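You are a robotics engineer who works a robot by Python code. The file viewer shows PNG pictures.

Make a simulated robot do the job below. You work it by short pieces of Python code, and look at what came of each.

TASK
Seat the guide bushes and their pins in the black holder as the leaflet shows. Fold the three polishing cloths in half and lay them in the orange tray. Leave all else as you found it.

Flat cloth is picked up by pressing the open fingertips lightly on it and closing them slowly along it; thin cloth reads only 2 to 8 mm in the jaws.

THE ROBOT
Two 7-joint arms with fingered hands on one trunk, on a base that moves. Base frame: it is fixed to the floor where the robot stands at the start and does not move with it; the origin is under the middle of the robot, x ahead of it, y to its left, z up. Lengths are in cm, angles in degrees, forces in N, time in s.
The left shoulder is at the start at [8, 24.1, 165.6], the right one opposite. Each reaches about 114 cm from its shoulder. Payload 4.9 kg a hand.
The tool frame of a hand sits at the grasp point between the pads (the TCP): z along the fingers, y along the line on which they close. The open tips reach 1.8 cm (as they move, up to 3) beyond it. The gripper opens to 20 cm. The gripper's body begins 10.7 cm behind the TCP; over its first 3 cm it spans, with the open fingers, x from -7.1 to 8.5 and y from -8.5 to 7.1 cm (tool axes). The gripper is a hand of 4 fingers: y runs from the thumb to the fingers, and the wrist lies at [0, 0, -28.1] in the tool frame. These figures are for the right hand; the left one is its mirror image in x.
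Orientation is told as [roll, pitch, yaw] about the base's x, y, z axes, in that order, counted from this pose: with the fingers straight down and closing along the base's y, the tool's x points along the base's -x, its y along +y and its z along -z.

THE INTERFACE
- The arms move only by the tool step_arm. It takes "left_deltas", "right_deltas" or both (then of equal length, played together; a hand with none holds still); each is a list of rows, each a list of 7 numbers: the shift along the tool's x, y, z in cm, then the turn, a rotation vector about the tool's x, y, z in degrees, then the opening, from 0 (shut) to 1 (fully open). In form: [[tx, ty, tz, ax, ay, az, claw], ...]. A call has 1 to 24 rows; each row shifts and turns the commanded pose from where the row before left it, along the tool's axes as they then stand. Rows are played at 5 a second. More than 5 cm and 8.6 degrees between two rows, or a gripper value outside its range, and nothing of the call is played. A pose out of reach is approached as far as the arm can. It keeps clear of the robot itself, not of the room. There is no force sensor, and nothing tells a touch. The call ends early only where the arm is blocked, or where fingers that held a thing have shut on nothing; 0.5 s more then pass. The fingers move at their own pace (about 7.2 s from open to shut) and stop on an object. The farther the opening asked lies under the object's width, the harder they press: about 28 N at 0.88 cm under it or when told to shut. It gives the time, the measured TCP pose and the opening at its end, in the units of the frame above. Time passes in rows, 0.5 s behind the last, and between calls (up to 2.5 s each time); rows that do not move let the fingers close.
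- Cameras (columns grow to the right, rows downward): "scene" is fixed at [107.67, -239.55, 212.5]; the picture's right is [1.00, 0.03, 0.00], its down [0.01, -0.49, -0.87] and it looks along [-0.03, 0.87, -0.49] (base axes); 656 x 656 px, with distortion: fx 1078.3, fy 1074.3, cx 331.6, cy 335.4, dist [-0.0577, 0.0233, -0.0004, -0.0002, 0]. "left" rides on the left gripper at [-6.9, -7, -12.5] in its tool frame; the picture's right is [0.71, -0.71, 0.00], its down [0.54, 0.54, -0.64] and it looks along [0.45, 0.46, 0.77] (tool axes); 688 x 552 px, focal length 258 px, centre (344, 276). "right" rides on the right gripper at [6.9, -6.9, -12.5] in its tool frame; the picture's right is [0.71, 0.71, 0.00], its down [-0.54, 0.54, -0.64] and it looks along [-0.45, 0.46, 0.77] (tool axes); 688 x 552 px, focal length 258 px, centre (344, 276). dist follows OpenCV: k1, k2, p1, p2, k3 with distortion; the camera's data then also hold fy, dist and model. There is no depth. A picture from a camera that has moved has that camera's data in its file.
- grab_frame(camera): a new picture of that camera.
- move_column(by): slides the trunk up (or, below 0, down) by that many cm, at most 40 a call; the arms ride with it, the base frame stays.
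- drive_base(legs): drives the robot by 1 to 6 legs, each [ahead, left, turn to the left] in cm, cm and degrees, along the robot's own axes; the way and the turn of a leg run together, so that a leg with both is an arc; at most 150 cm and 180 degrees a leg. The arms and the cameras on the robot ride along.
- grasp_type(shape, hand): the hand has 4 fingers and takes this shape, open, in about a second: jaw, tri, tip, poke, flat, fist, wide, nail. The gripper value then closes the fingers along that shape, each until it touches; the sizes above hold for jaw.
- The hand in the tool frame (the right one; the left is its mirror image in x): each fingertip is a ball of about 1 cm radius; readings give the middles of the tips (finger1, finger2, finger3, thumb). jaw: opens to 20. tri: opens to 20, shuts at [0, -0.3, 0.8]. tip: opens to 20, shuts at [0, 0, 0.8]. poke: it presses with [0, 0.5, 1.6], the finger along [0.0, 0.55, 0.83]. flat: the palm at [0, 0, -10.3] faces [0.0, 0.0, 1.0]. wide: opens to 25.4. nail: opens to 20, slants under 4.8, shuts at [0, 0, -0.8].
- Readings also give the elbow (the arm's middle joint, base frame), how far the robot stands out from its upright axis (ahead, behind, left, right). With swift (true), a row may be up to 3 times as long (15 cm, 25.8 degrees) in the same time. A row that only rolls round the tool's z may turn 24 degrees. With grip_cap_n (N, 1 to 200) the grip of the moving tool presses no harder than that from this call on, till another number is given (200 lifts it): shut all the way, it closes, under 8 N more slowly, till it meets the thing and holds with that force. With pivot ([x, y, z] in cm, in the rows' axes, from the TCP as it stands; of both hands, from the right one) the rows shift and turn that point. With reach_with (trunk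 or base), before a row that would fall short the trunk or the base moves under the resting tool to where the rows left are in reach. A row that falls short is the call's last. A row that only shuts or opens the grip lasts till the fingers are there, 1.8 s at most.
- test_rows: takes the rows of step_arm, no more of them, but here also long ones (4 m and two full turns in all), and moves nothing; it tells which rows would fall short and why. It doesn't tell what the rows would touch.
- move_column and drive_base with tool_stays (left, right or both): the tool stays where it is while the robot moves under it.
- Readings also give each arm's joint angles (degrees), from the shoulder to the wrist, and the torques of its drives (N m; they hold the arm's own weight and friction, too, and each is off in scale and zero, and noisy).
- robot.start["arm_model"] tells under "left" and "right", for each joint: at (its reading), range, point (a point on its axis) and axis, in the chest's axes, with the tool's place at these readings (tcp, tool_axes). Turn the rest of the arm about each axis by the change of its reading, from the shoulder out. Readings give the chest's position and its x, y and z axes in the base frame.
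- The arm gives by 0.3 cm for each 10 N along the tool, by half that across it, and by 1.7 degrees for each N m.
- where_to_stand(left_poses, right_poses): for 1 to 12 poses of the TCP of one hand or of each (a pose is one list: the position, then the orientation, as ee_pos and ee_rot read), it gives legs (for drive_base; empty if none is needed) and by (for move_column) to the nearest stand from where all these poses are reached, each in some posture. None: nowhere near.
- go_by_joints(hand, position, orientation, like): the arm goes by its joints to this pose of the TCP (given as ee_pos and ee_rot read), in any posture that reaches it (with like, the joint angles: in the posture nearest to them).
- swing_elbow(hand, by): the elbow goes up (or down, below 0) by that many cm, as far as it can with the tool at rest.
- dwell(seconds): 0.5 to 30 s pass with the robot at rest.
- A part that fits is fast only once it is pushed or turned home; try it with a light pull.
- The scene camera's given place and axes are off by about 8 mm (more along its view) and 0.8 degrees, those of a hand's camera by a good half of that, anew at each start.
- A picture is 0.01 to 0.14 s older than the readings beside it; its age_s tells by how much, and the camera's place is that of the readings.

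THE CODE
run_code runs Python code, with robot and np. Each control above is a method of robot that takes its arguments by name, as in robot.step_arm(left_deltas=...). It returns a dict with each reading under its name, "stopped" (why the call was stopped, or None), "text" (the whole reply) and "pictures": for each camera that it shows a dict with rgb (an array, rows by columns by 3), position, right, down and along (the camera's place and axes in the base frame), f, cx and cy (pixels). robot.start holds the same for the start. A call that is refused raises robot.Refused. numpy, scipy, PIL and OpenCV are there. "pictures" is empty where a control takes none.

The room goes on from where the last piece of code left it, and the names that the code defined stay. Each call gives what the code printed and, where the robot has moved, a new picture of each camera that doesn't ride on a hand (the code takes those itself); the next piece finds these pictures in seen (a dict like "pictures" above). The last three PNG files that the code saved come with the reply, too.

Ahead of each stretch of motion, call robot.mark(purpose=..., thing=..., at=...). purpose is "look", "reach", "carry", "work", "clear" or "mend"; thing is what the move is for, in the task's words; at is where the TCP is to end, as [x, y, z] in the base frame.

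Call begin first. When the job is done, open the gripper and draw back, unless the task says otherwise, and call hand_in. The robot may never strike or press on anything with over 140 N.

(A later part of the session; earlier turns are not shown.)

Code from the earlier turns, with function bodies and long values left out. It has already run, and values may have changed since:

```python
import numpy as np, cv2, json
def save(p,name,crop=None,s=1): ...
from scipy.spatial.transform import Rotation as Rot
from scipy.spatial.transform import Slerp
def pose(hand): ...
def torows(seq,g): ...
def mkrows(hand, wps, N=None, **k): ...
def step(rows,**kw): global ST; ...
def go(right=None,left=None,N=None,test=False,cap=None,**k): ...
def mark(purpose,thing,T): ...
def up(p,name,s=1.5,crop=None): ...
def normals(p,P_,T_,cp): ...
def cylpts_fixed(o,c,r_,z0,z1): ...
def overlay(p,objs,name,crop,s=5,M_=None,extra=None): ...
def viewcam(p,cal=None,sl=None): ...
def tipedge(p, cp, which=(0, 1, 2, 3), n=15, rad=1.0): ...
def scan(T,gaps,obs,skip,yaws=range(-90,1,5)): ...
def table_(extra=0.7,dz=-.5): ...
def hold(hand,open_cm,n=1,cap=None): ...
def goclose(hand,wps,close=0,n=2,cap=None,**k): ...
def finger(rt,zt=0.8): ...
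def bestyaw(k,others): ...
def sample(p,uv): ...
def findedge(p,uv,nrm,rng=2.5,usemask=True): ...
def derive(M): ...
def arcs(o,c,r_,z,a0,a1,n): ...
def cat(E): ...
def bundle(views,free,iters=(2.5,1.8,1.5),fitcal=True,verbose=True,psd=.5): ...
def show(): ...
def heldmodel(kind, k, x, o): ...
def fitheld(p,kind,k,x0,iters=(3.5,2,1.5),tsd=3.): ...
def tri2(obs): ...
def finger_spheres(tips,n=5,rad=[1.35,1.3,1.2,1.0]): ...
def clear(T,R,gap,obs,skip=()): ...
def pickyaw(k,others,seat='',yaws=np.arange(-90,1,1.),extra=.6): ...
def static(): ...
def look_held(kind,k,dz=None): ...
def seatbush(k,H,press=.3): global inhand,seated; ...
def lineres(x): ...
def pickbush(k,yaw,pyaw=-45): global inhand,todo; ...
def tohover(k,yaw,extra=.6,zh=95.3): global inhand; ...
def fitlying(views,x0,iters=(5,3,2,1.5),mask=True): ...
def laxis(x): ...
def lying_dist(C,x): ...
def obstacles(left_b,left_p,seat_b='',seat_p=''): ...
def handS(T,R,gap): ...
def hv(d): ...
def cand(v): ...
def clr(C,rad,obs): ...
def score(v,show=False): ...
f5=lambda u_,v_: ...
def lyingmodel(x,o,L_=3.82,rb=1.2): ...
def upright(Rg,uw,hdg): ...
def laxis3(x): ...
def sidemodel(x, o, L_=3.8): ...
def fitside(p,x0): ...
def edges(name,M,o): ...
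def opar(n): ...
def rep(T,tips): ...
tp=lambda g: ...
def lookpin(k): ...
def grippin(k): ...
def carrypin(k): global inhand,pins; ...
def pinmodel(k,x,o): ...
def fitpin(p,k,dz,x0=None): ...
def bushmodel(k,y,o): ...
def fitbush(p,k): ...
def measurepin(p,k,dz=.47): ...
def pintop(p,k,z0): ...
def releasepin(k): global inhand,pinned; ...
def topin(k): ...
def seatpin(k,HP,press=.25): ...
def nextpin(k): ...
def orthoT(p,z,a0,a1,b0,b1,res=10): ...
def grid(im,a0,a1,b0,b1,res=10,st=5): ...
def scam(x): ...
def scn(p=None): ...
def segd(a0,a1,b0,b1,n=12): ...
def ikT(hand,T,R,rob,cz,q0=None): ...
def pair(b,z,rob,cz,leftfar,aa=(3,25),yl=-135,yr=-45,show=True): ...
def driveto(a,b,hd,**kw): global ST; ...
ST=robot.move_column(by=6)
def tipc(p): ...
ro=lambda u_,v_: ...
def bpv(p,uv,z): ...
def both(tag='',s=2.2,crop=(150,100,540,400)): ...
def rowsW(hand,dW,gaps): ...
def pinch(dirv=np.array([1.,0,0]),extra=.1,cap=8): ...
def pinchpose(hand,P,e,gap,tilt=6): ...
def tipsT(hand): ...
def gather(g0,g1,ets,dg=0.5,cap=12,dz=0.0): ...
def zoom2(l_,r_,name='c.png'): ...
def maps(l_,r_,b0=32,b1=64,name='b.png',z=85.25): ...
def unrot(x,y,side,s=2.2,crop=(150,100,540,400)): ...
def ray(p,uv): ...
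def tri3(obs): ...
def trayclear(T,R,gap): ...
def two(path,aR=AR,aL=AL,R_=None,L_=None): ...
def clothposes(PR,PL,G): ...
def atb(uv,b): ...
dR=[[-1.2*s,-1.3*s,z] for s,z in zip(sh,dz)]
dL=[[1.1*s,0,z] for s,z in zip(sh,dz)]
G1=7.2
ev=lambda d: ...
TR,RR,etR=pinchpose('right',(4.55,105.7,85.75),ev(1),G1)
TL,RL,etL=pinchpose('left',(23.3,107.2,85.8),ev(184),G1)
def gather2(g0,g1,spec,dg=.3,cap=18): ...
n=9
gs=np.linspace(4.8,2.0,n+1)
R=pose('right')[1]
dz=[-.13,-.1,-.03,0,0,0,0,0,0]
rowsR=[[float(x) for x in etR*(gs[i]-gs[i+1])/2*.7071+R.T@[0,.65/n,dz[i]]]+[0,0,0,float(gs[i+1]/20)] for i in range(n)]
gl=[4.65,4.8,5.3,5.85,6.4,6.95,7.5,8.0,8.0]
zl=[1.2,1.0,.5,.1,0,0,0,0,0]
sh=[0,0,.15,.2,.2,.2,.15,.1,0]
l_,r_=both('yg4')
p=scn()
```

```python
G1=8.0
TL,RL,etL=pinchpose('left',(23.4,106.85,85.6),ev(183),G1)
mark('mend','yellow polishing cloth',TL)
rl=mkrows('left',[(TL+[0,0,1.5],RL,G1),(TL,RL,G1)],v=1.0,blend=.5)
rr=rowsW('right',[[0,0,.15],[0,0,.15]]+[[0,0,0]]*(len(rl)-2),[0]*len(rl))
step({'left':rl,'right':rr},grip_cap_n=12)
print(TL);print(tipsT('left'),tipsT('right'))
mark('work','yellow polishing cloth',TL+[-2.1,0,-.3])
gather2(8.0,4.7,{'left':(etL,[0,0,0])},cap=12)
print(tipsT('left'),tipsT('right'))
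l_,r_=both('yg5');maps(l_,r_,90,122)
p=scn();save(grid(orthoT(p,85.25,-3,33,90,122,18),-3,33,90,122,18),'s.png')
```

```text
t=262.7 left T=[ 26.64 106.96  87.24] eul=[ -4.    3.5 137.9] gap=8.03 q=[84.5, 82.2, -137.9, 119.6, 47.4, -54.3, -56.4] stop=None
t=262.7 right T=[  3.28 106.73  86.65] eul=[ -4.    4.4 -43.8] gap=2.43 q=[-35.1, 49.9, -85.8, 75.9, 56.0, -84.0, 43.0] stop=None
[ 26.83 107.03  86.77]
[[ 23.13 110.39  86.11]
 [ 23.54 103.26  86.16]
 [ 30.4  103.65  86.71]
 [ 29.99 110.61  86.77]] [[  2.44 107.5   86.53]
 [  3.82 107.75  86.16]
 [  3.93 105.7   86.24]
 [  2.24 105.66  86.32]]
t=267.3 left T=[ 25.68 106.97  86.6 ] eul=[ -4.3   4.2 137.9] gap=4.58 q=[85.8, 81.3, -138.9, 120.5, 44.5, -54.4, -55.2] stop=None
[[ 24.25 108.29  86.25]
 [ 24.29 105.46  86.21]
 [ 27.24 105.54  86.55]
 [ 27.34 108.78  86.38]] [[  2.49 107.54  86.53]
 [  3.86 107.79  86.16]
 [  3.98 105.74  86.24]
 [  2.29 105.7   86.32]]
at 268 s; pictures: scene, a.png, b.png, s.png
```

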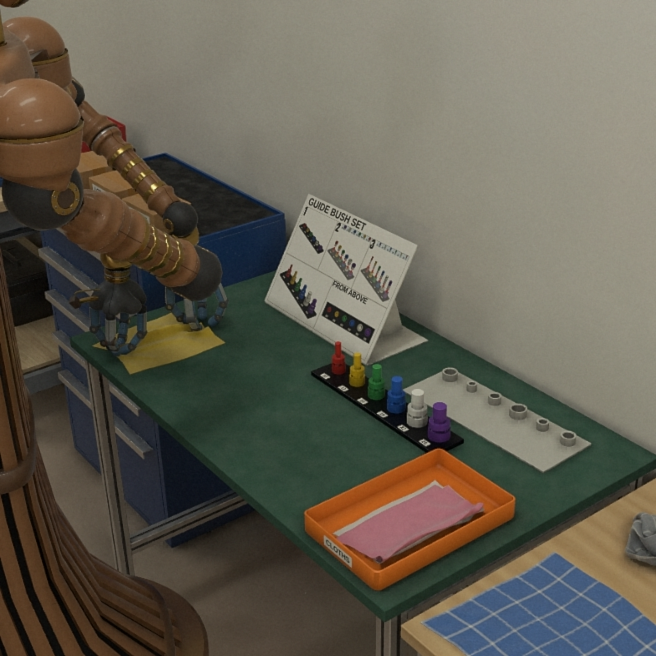

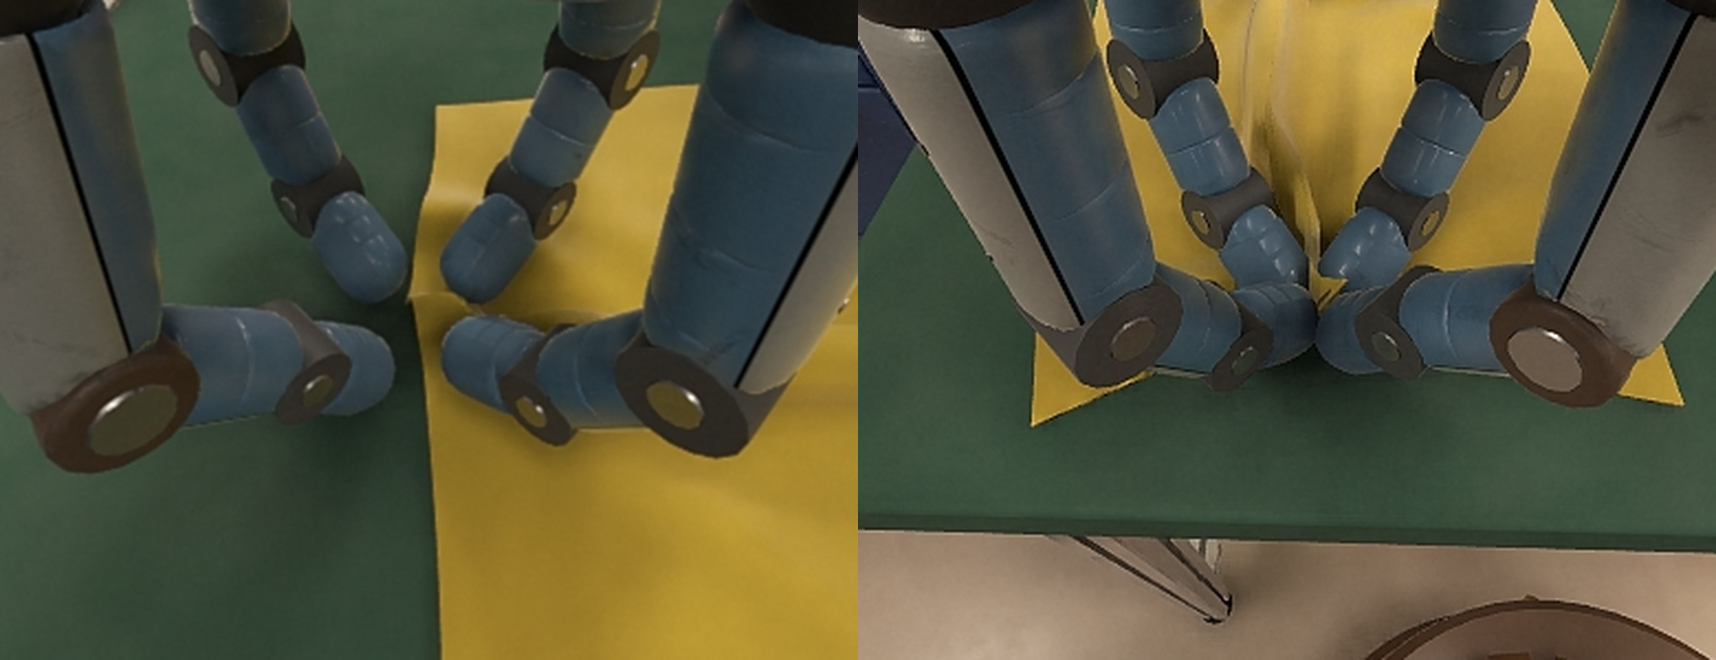

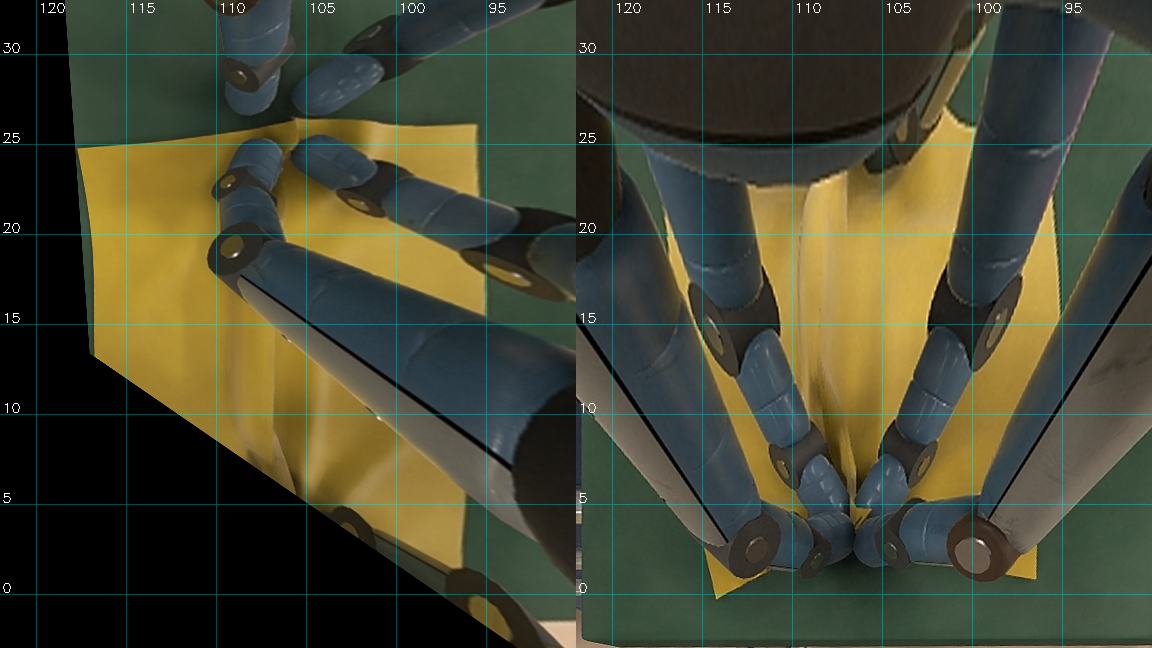

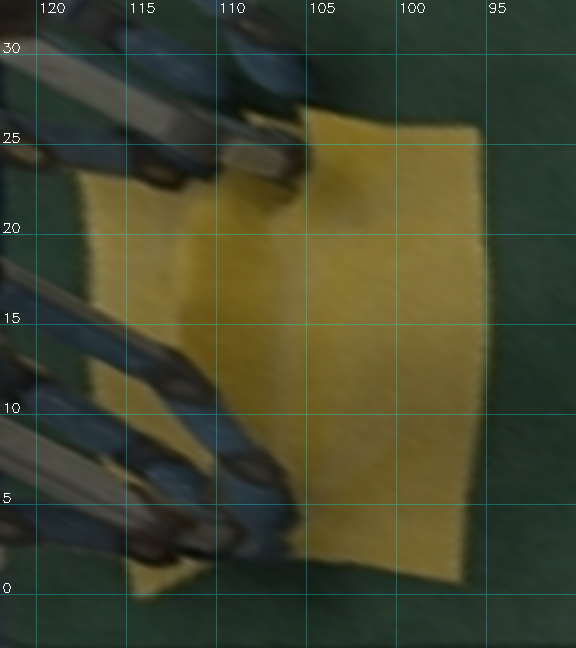

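```python
mark('work','yellow polishing cloth',[25.0,106.9,86.5])
gs=[4.3,4.0,3.7,3.4,3.1,2.8,2.5,2.2,1.9]
dW=[[-.12,0,-.12],[-.12,0,-.08],[-.12,0,0],[-.1,0,0],[-.1,0,0],[-.05,0,0],[0,0,0],[0,0,0],[0,0,0]]
step({'left':rowsW('left',dW,gs)},grip_cap_n=12)
print(tipsT('left'),ST['left_fingertips'])
l_,r_=both('yg6');maps(l_,r_,90,122);zoom2(l_,r_)
```

```text
t=270.4 left T=[ 25.09 106.94  86.53] eul=[ -4.3   4.3 137.9] gap=2.5 q=[86.3, 81.1, -139.4, 121.1, 43.5, -54.6, -54.7] stop=None
[[ 24.44 107.84  86.17]
 [ 24.46 105.94  86.12]
 [ 25.9  106.33  86.54]
 [ 26.17 108.25  86.3 ]] [[-1.11, -0.21, 0.29], [0.17, 1.19, 0.34], [1.01, -0.09, 0.07], [-0.09, -1.68, 0.35]]
at 270 s; pictures: scene, a.png, b.png, c.png
```

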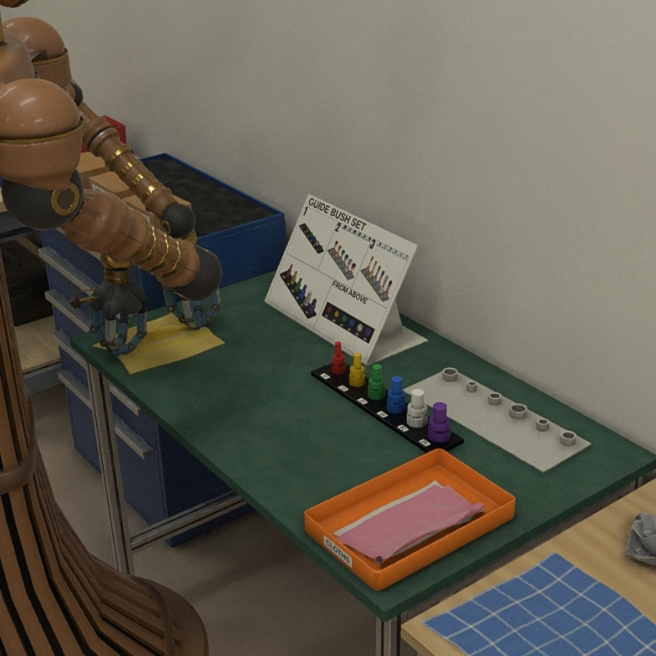

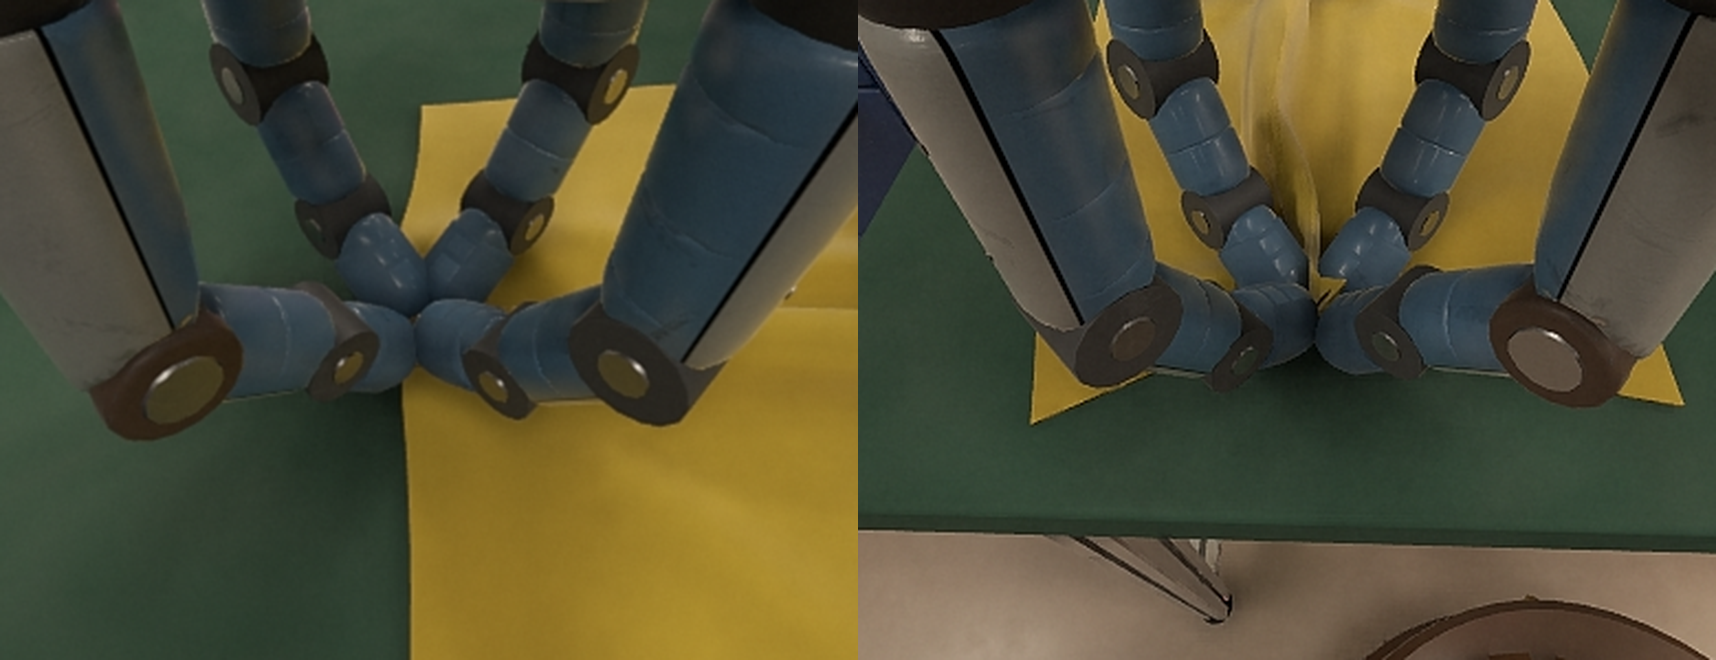

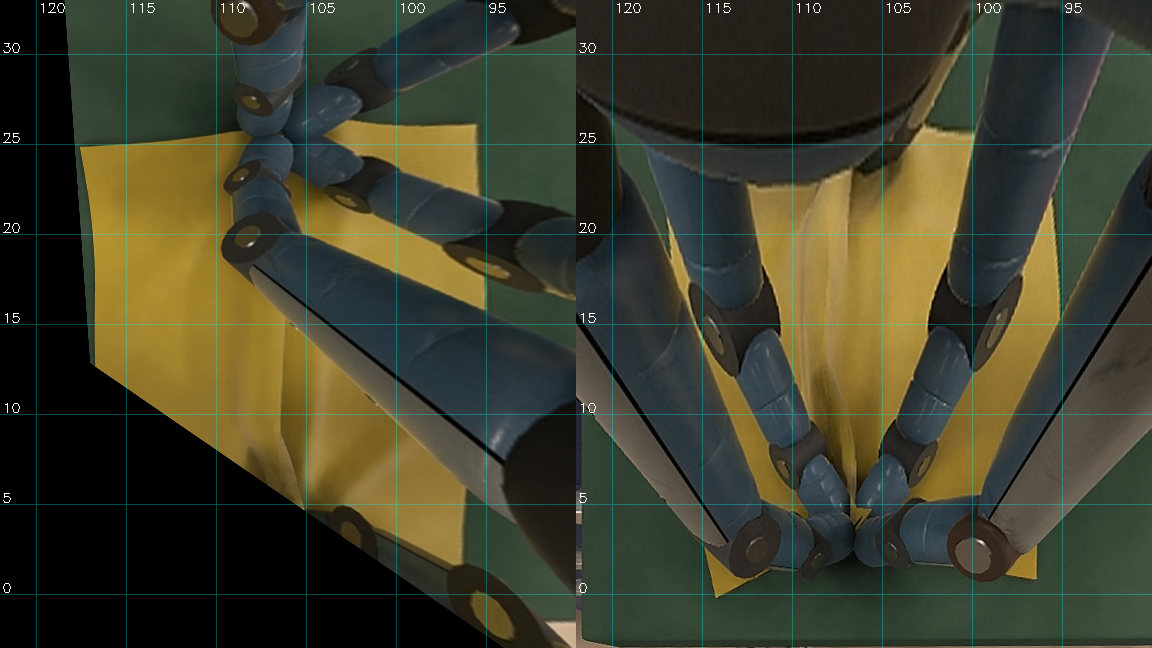

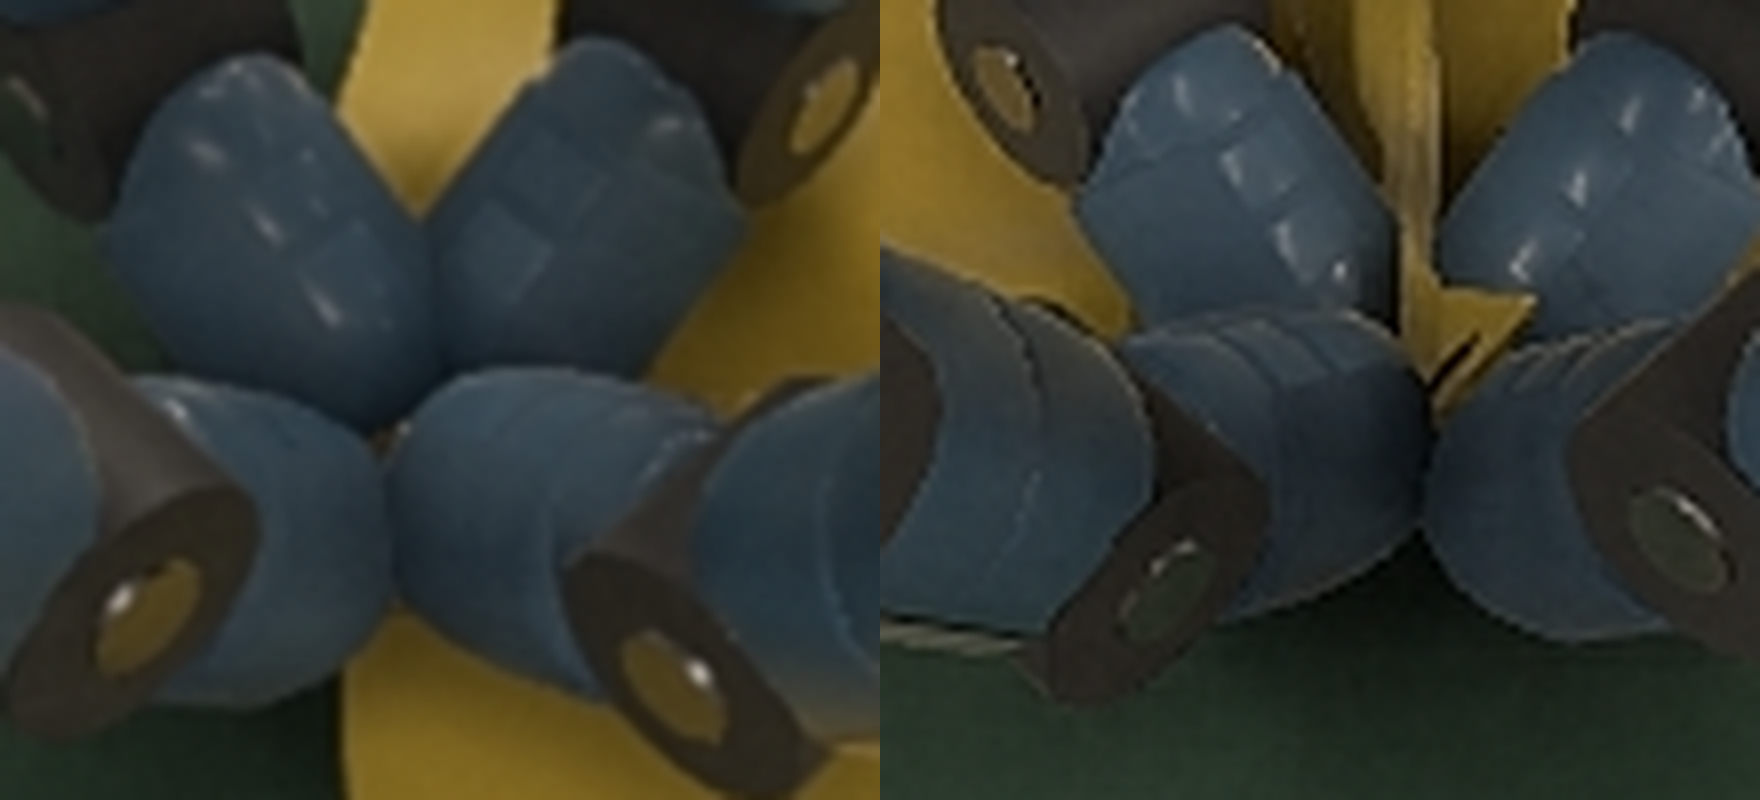

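```python
mark('work','yellow polishing cloth',pose('right')[0]+[0,0,4])
step({'left':[[0,0,0,0,0,0,0]],'right':[[0,0,0,0,0,0,0]]},grip_cap_n=14)
print(tipsT('left'),tipsT('right'))
dl=[[0,0,.6],[0,0,.8],[0,0,1],[0,0,1],[0,0,.8]];dr=[[0,0,.4],[0,0,.7],[0,0,1],[0,0,1],[0,0,.8]]
step({'left':rowsW('left',dl,[0]*5),'right':rowsW('right',dr,[0]*5)})
print(tipsT('left'),tipsT('right'))
l_,r_=both('ylift');maps(l_,r_,90,122)
p=scn();save(p,'s.png',(60,280,250,390),5.5)
```

```text
t=271.1 left T=[ 25.08 106.96  86.56] eul=[ -4.3   4.3 137.9] gap=2.21 q=[86.3, 81.2, -139.4, 121.1, 43.6, -54.6, -54.7] stop=None
t=271.1 right T=[  3.31 106.76  86.66] eul=[ -4.1   4.4 -43.8] gap=2.24 q=[-35.0, 50.0, -85.8, 76.1, 55.9, -84.0, 43.1] stop=None
[[ 24.43 107.86  86.2 ]
 [ 24.46 105.96  86.15]
 [ 25.85 106.47  86.33]
 [ 26.11 108.11  86.16]] [[  2.49 107.5   86.39]
 [  4.05 107.7   86.19]
 [  3.96 105.66  86.14]
 [  2.32 105.73  86.32]]
t=272.6 left T=[ 25.08 106.96  90.66] eul=[ -4.3   4.3 137.9] gap=1.86 q=[86.9, 85.2, -137.1, 125.7, 46.4, -55.9, -54.3] stop=None
t=272.6 right T=[  3.36 106.71  90.58] eul=[ -4.    4.4 -43.8] gap=1.79 q=[-33.8, 51.8, -85.2, 80.6, 57.4, -87.5, 45.3] stop=None
[[ 24.67 107.68  90.29]
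 [ 24.48 105.97  90.09]
 [ 25.63 106.67  90.54]
 [ 26.03 107.98  90.15]] [[  2.64 107.4   90.26]
 [  3.99 107.67  89.97]
 [  3.94 105.71  89.97]
 [  2.4  105.76  90.11]]
at 273 s; pictures: scene, a.png, b.png, s.png
```

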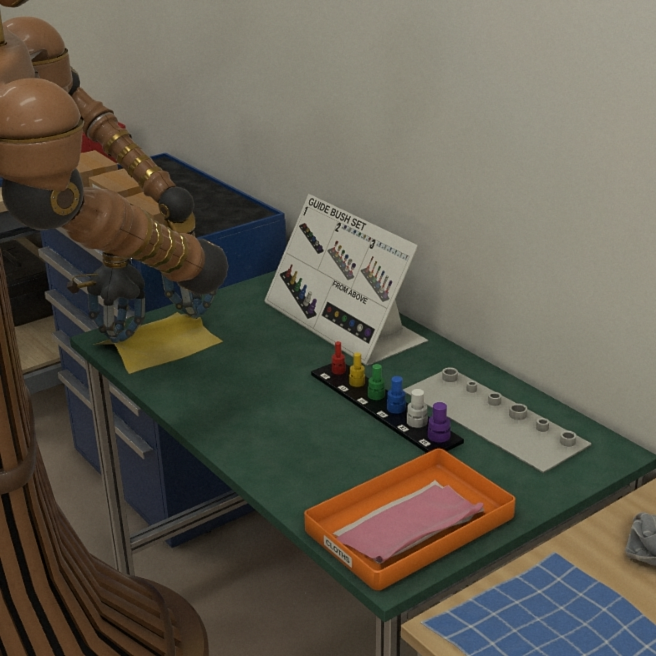

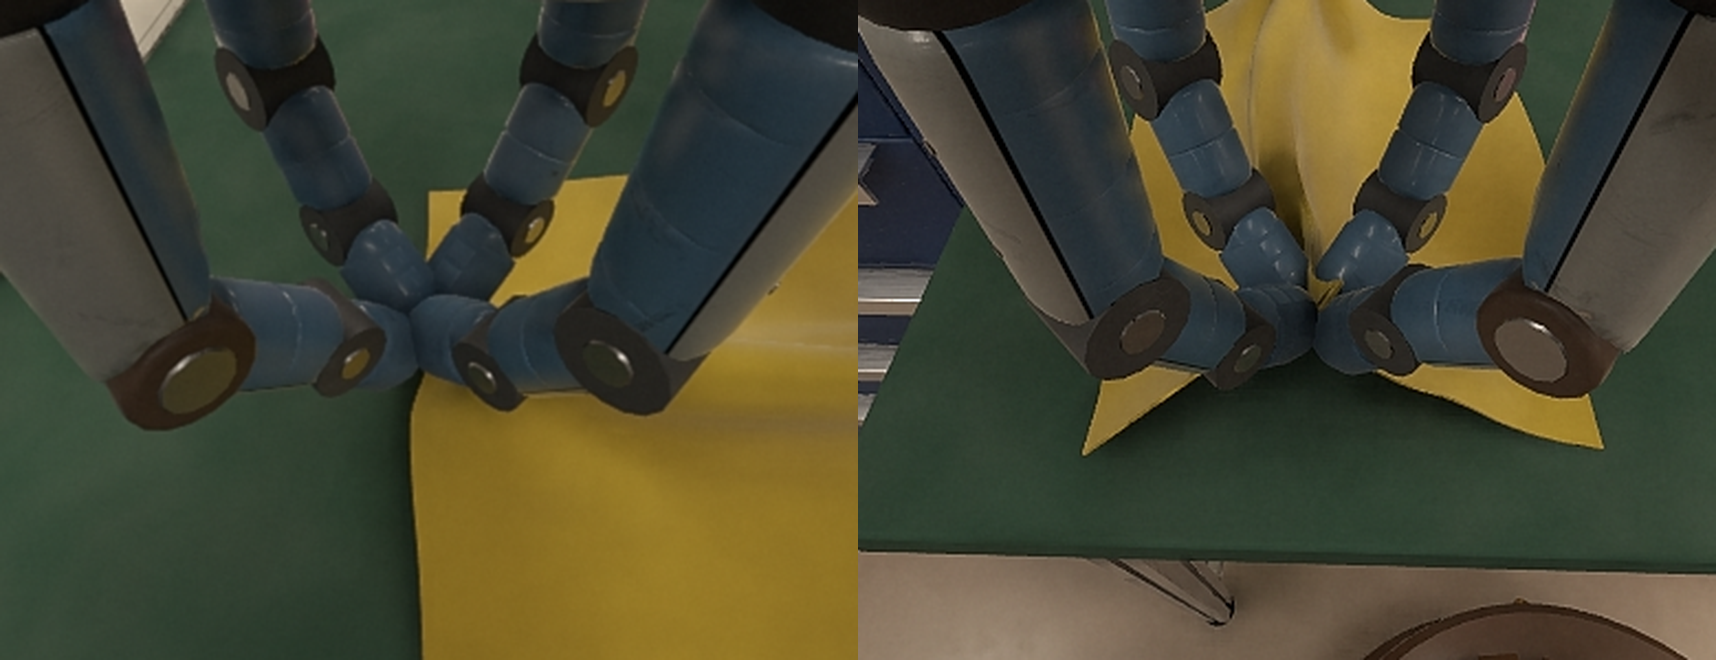

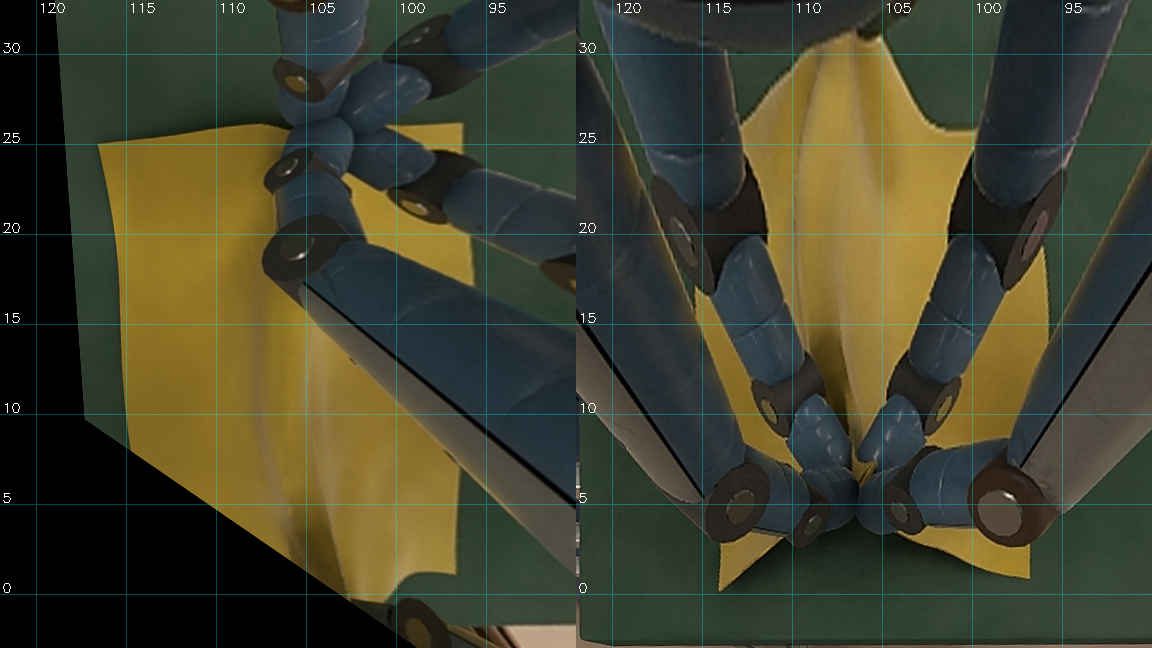

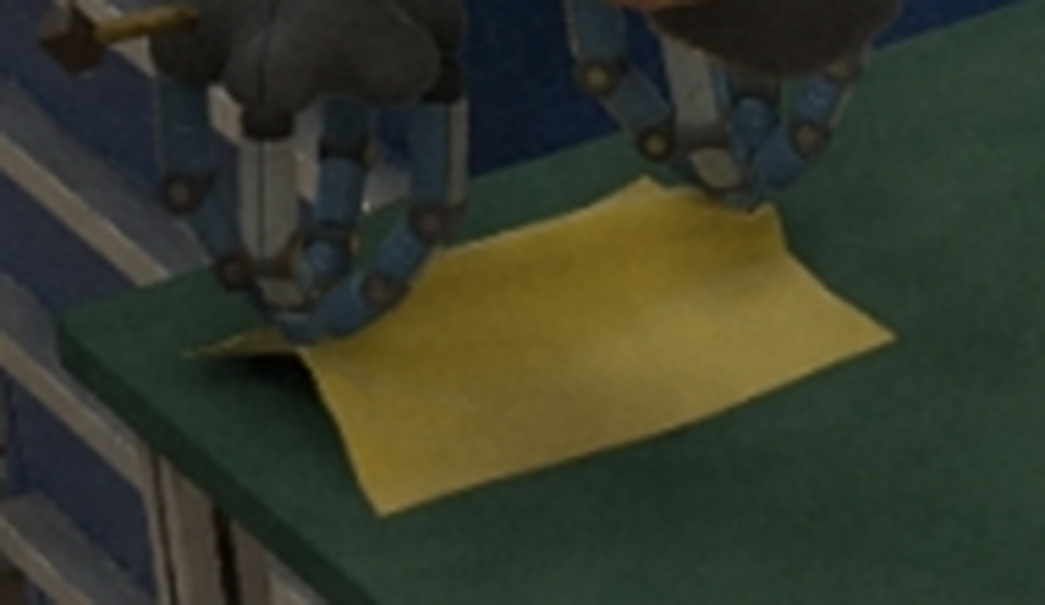

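```python
AR,AL=5.1,26.85
RR=pose('right')[1].copy();RL=pose('left')[1].copy()
mark('carry','yellow polishing cloth',[AR,10.8,89.2])
Rp=[([3.5,106.7,98.5],None),([4.4,98,103.8],None),([AR,62,104],None)]
Lp=[([25.25,106.8,98.5],None),([26.15,98,103.8],None),([AL,62,104],None)]
go(right=Rp,left=Lp,v=3.0,blend=3)
print(tipsT('left'),tipsT('right'))
l_,r_=both('ycarry')
def yfrac(p,box):
    h=cv2.cvtColor(p['rgb'][box[1]:box[3],box[0]:box[2]],cv2.COLOR_RGB2HSV)
    return float(((h[...,0]>16)&(h[...,0]<32)&(h[...,1]>120)).mean())
fl=yfrac(l_,(290,195,330,212));print('yellow under the left fingers',fl)
if fl>.6 and not ST['stopped']:
    driveto(-28.6,52.5,-21.6)
    print(tipsT('left'),tipsT('right'))
    l_,r_=both('ycarry2')
p=scn();save(p,'s.png',(200,330,540,610),3)
```

```text
t=274.1 left T=[ 25.07 106.93  91.99] eul=[ -4.4   4.3 137.9] gap=0.13 q=[87.1, 86.5, -136.3, 127.1, 47.5, -56.3, -54.2] stop=stopped in row 1 (left hand): the held thing left the tool; the commanded pose is now the measured one
t=274.1 right T=[  3.33 106.71  91.83] eul=[ -4.    4.4 -43.8] gap=1.73 q=[-33.6, 52.3, -84.6, 81.8, 57.7, -88.7, 45.7] stop=stopped in row 1 (left hand): the held thing left the tool; the commanded pose is now the measured one
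  ! stopped in row 1 (left hand): the held thing left the tool; the commanded pose is now the measured one
[[ 24.   107.99  91.08]
 [ 24.05 105.71  91.09]
 [ 25.72 106.19  91.01]
 [ 25.87 107.67  91.19]] [[  2.62 107.4   91.51]
 [  3.97 107.67  91.22]
 [  3.91 105.72  91.22]
 [  2.38 105.77  91.36]]
yellow under the left fingers 0.9529411764705882
at 275 s; pictures: scene, a.png, s.png
```

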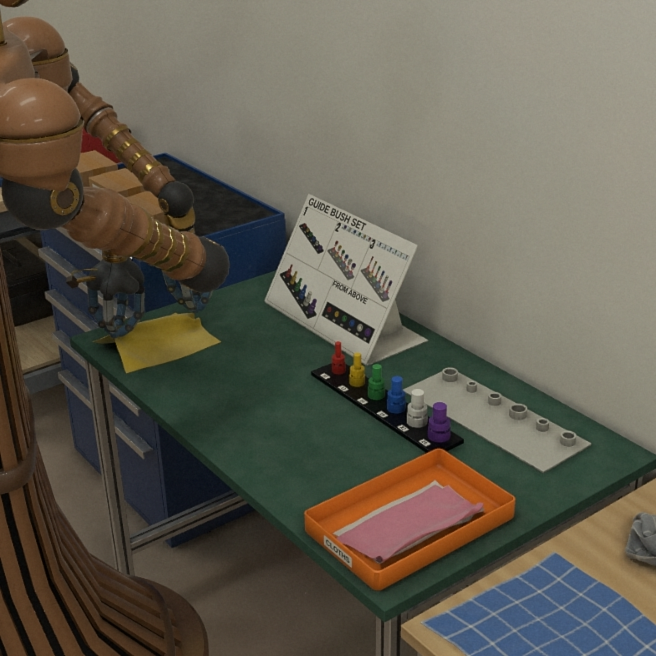

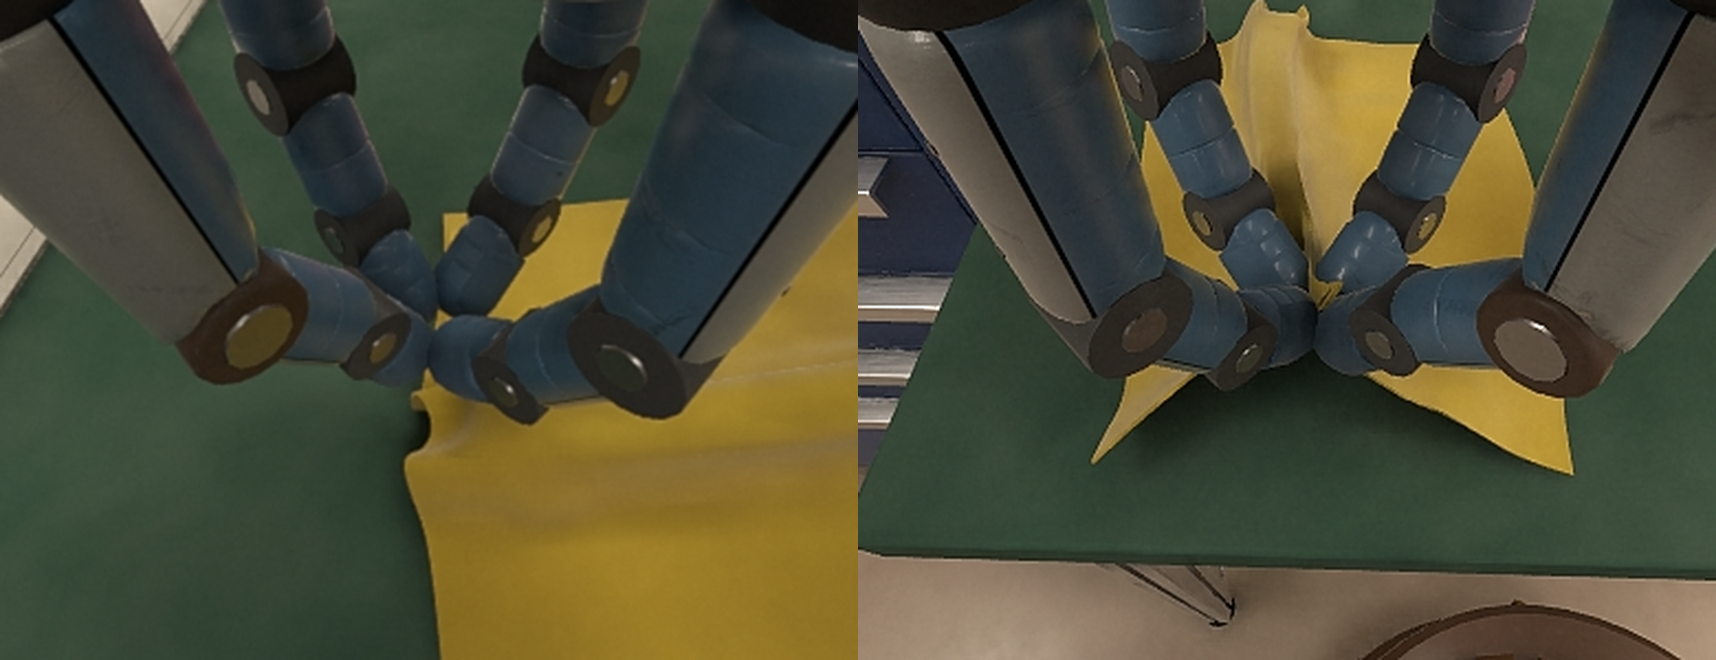

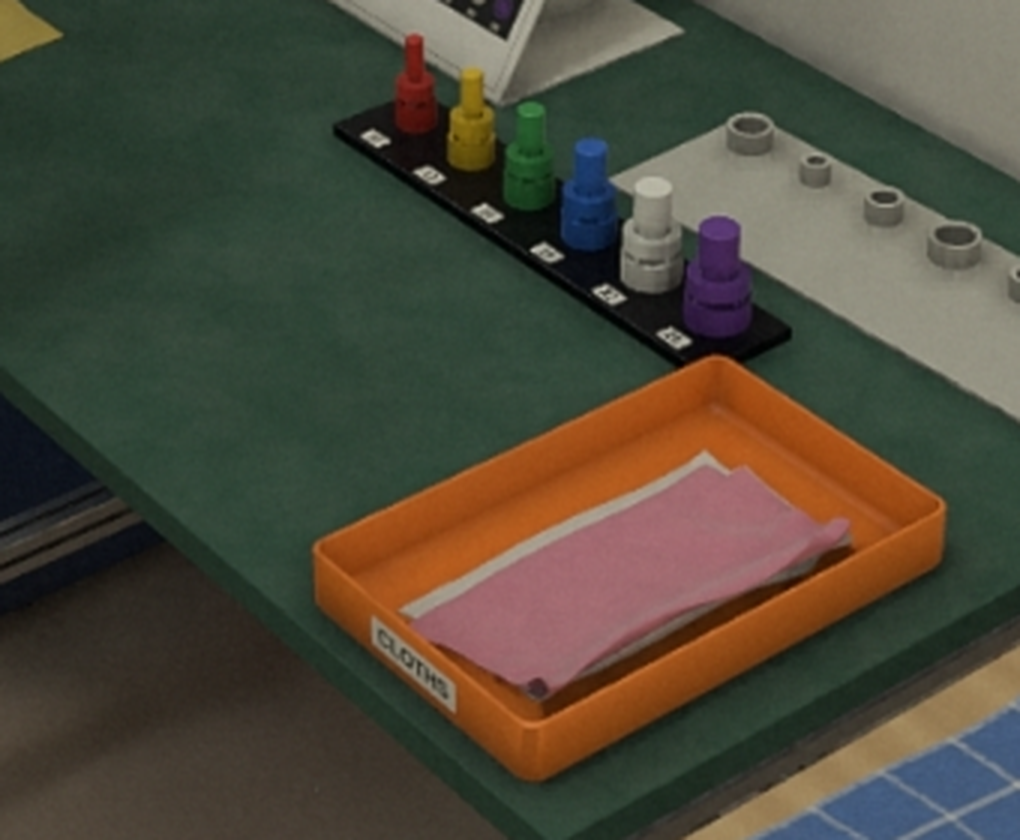

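```python
maps(l_,r_,90,122)
save(p,'s.png',(60,280,250,390),5.5)
print('peak -b',tri3([(r_,unrot(1303,7,'right')),(l_,unrot(413,398,'left'))]))
print('peak +b',tri3([(r_,unrot(1262,0,'right')),(l_,unrot(405,460,'left'))]))
up(r_,'c.png',5,(290,350,410,450))
```

```text
peak -b (array([ 26.02, 107.17,  87.03]), [0.04, 0.04])
peak +b (array([ 26.02, 109.5 ,  87.42]), [0.07, 0.07])
at 275 s; pictures: b.png, s.png, c.png
```

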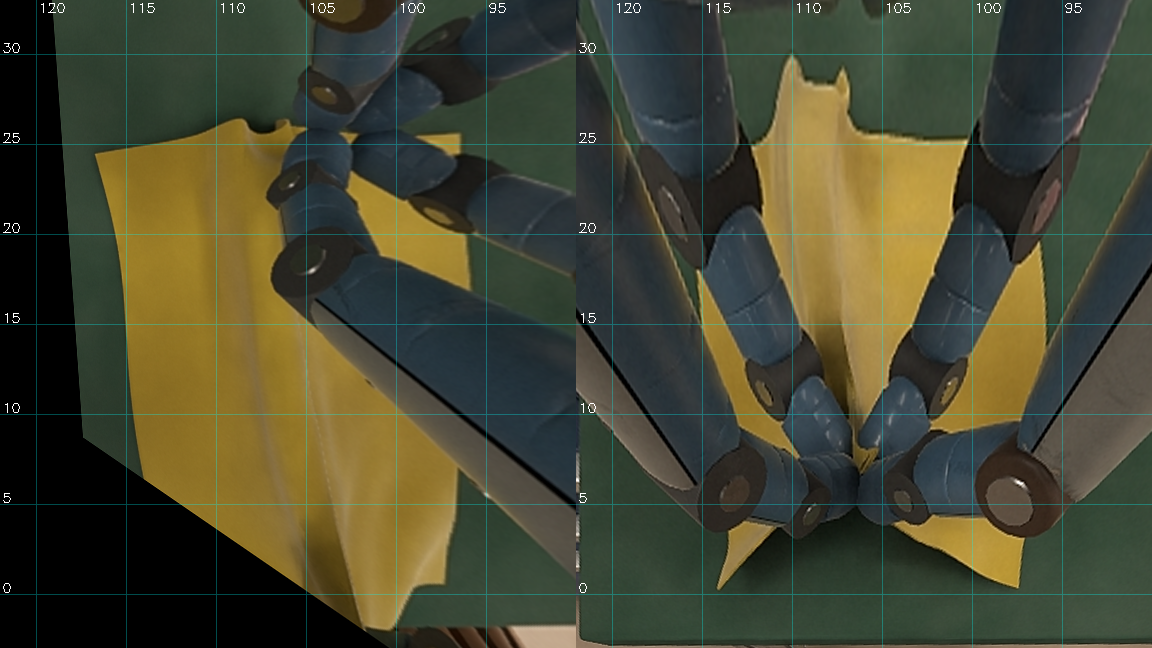

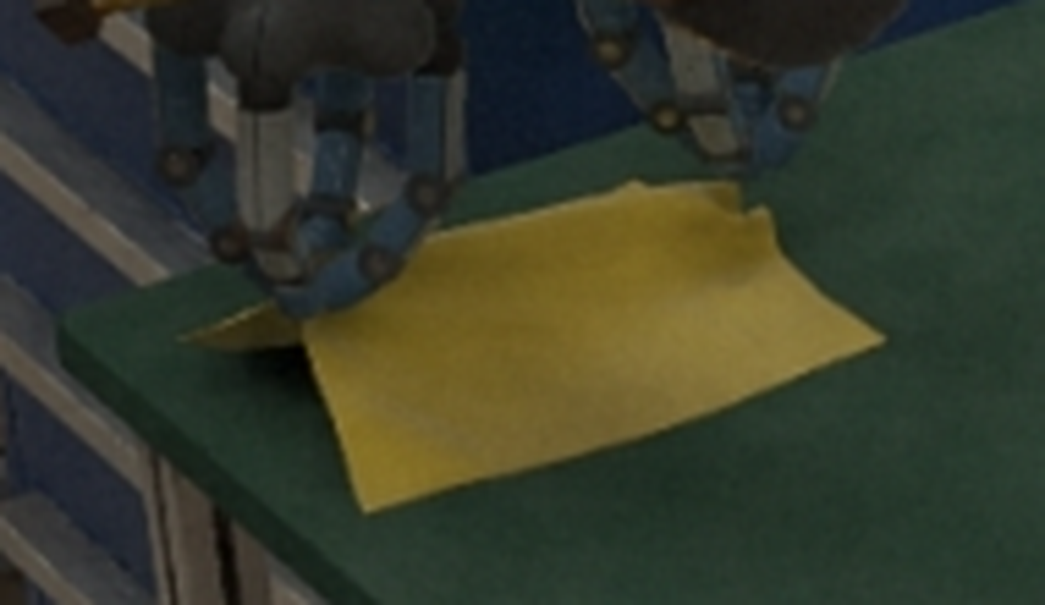

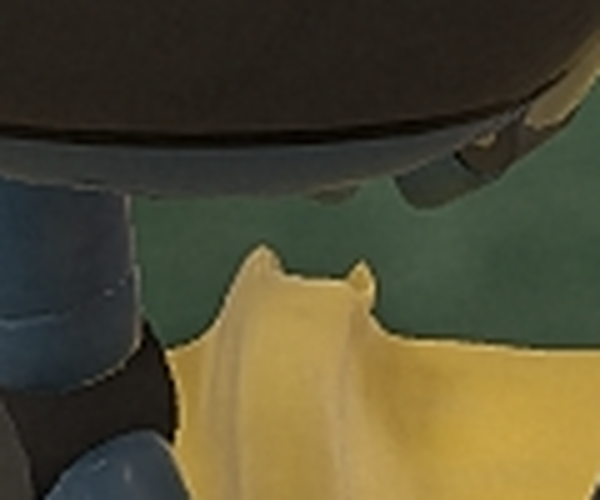

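```python
G1=5.4
TL,RL,etL=pinchpose('left',(23.4,107.15,85.95),ev(183),G1)
mark('mend','yellow polishing cloth',TL)
T0,R0_=pose('left');sl=Slerp([0,1],Rot.from_matrix([R0_,RL]))
zs=[91.95,91.9,91.8,91.65,91.5,91.3,91.0,90.6,90.1,89.4,88.6,87.9,87.35,TL[2]]
seq=[(T0,R0_)]
for i,z in enumerate(zs):
    u=min(1,(i+1)/8);q=T0+(TL-T0)*u;q[2]=z;seq.append((q,sl(u).as_matrix()))
step({'left':torows(seq,[G1/20]*len(zs))},grip_cap_n=12)
print(TL,tipsT('left'),tipsT('right'))
l_,r_=both('yd3');maps(l_,r_,90,122)
p=scn();save(p,'s.png',(60,280,250,390),5.5)
```

```text
t=277.8 left T=[ 25.92 107.25  87.21] eul=[ -4.2   4.2 137.9] gap=5.5 q=[85.7, 82.3, -138.7, 120.7, 45.5, -53.9, -55.6] stop=None
[ 25.91 107.28  87.02] [[ 23.4  109.7   86.15]
 [ 23.66 104.49  86.16]
 [ 28.79 104.73  86.67]
 [ 28.43 109.98  86.72]] [[  2.62 107.47  91.48]
 [  3.97 107.73  91.19]
 [  3.91 105.78  91.19]
 [  2.38 105.83  91.34]]
at 278 s; pictures: scene, a.png, b.png, s.png
```

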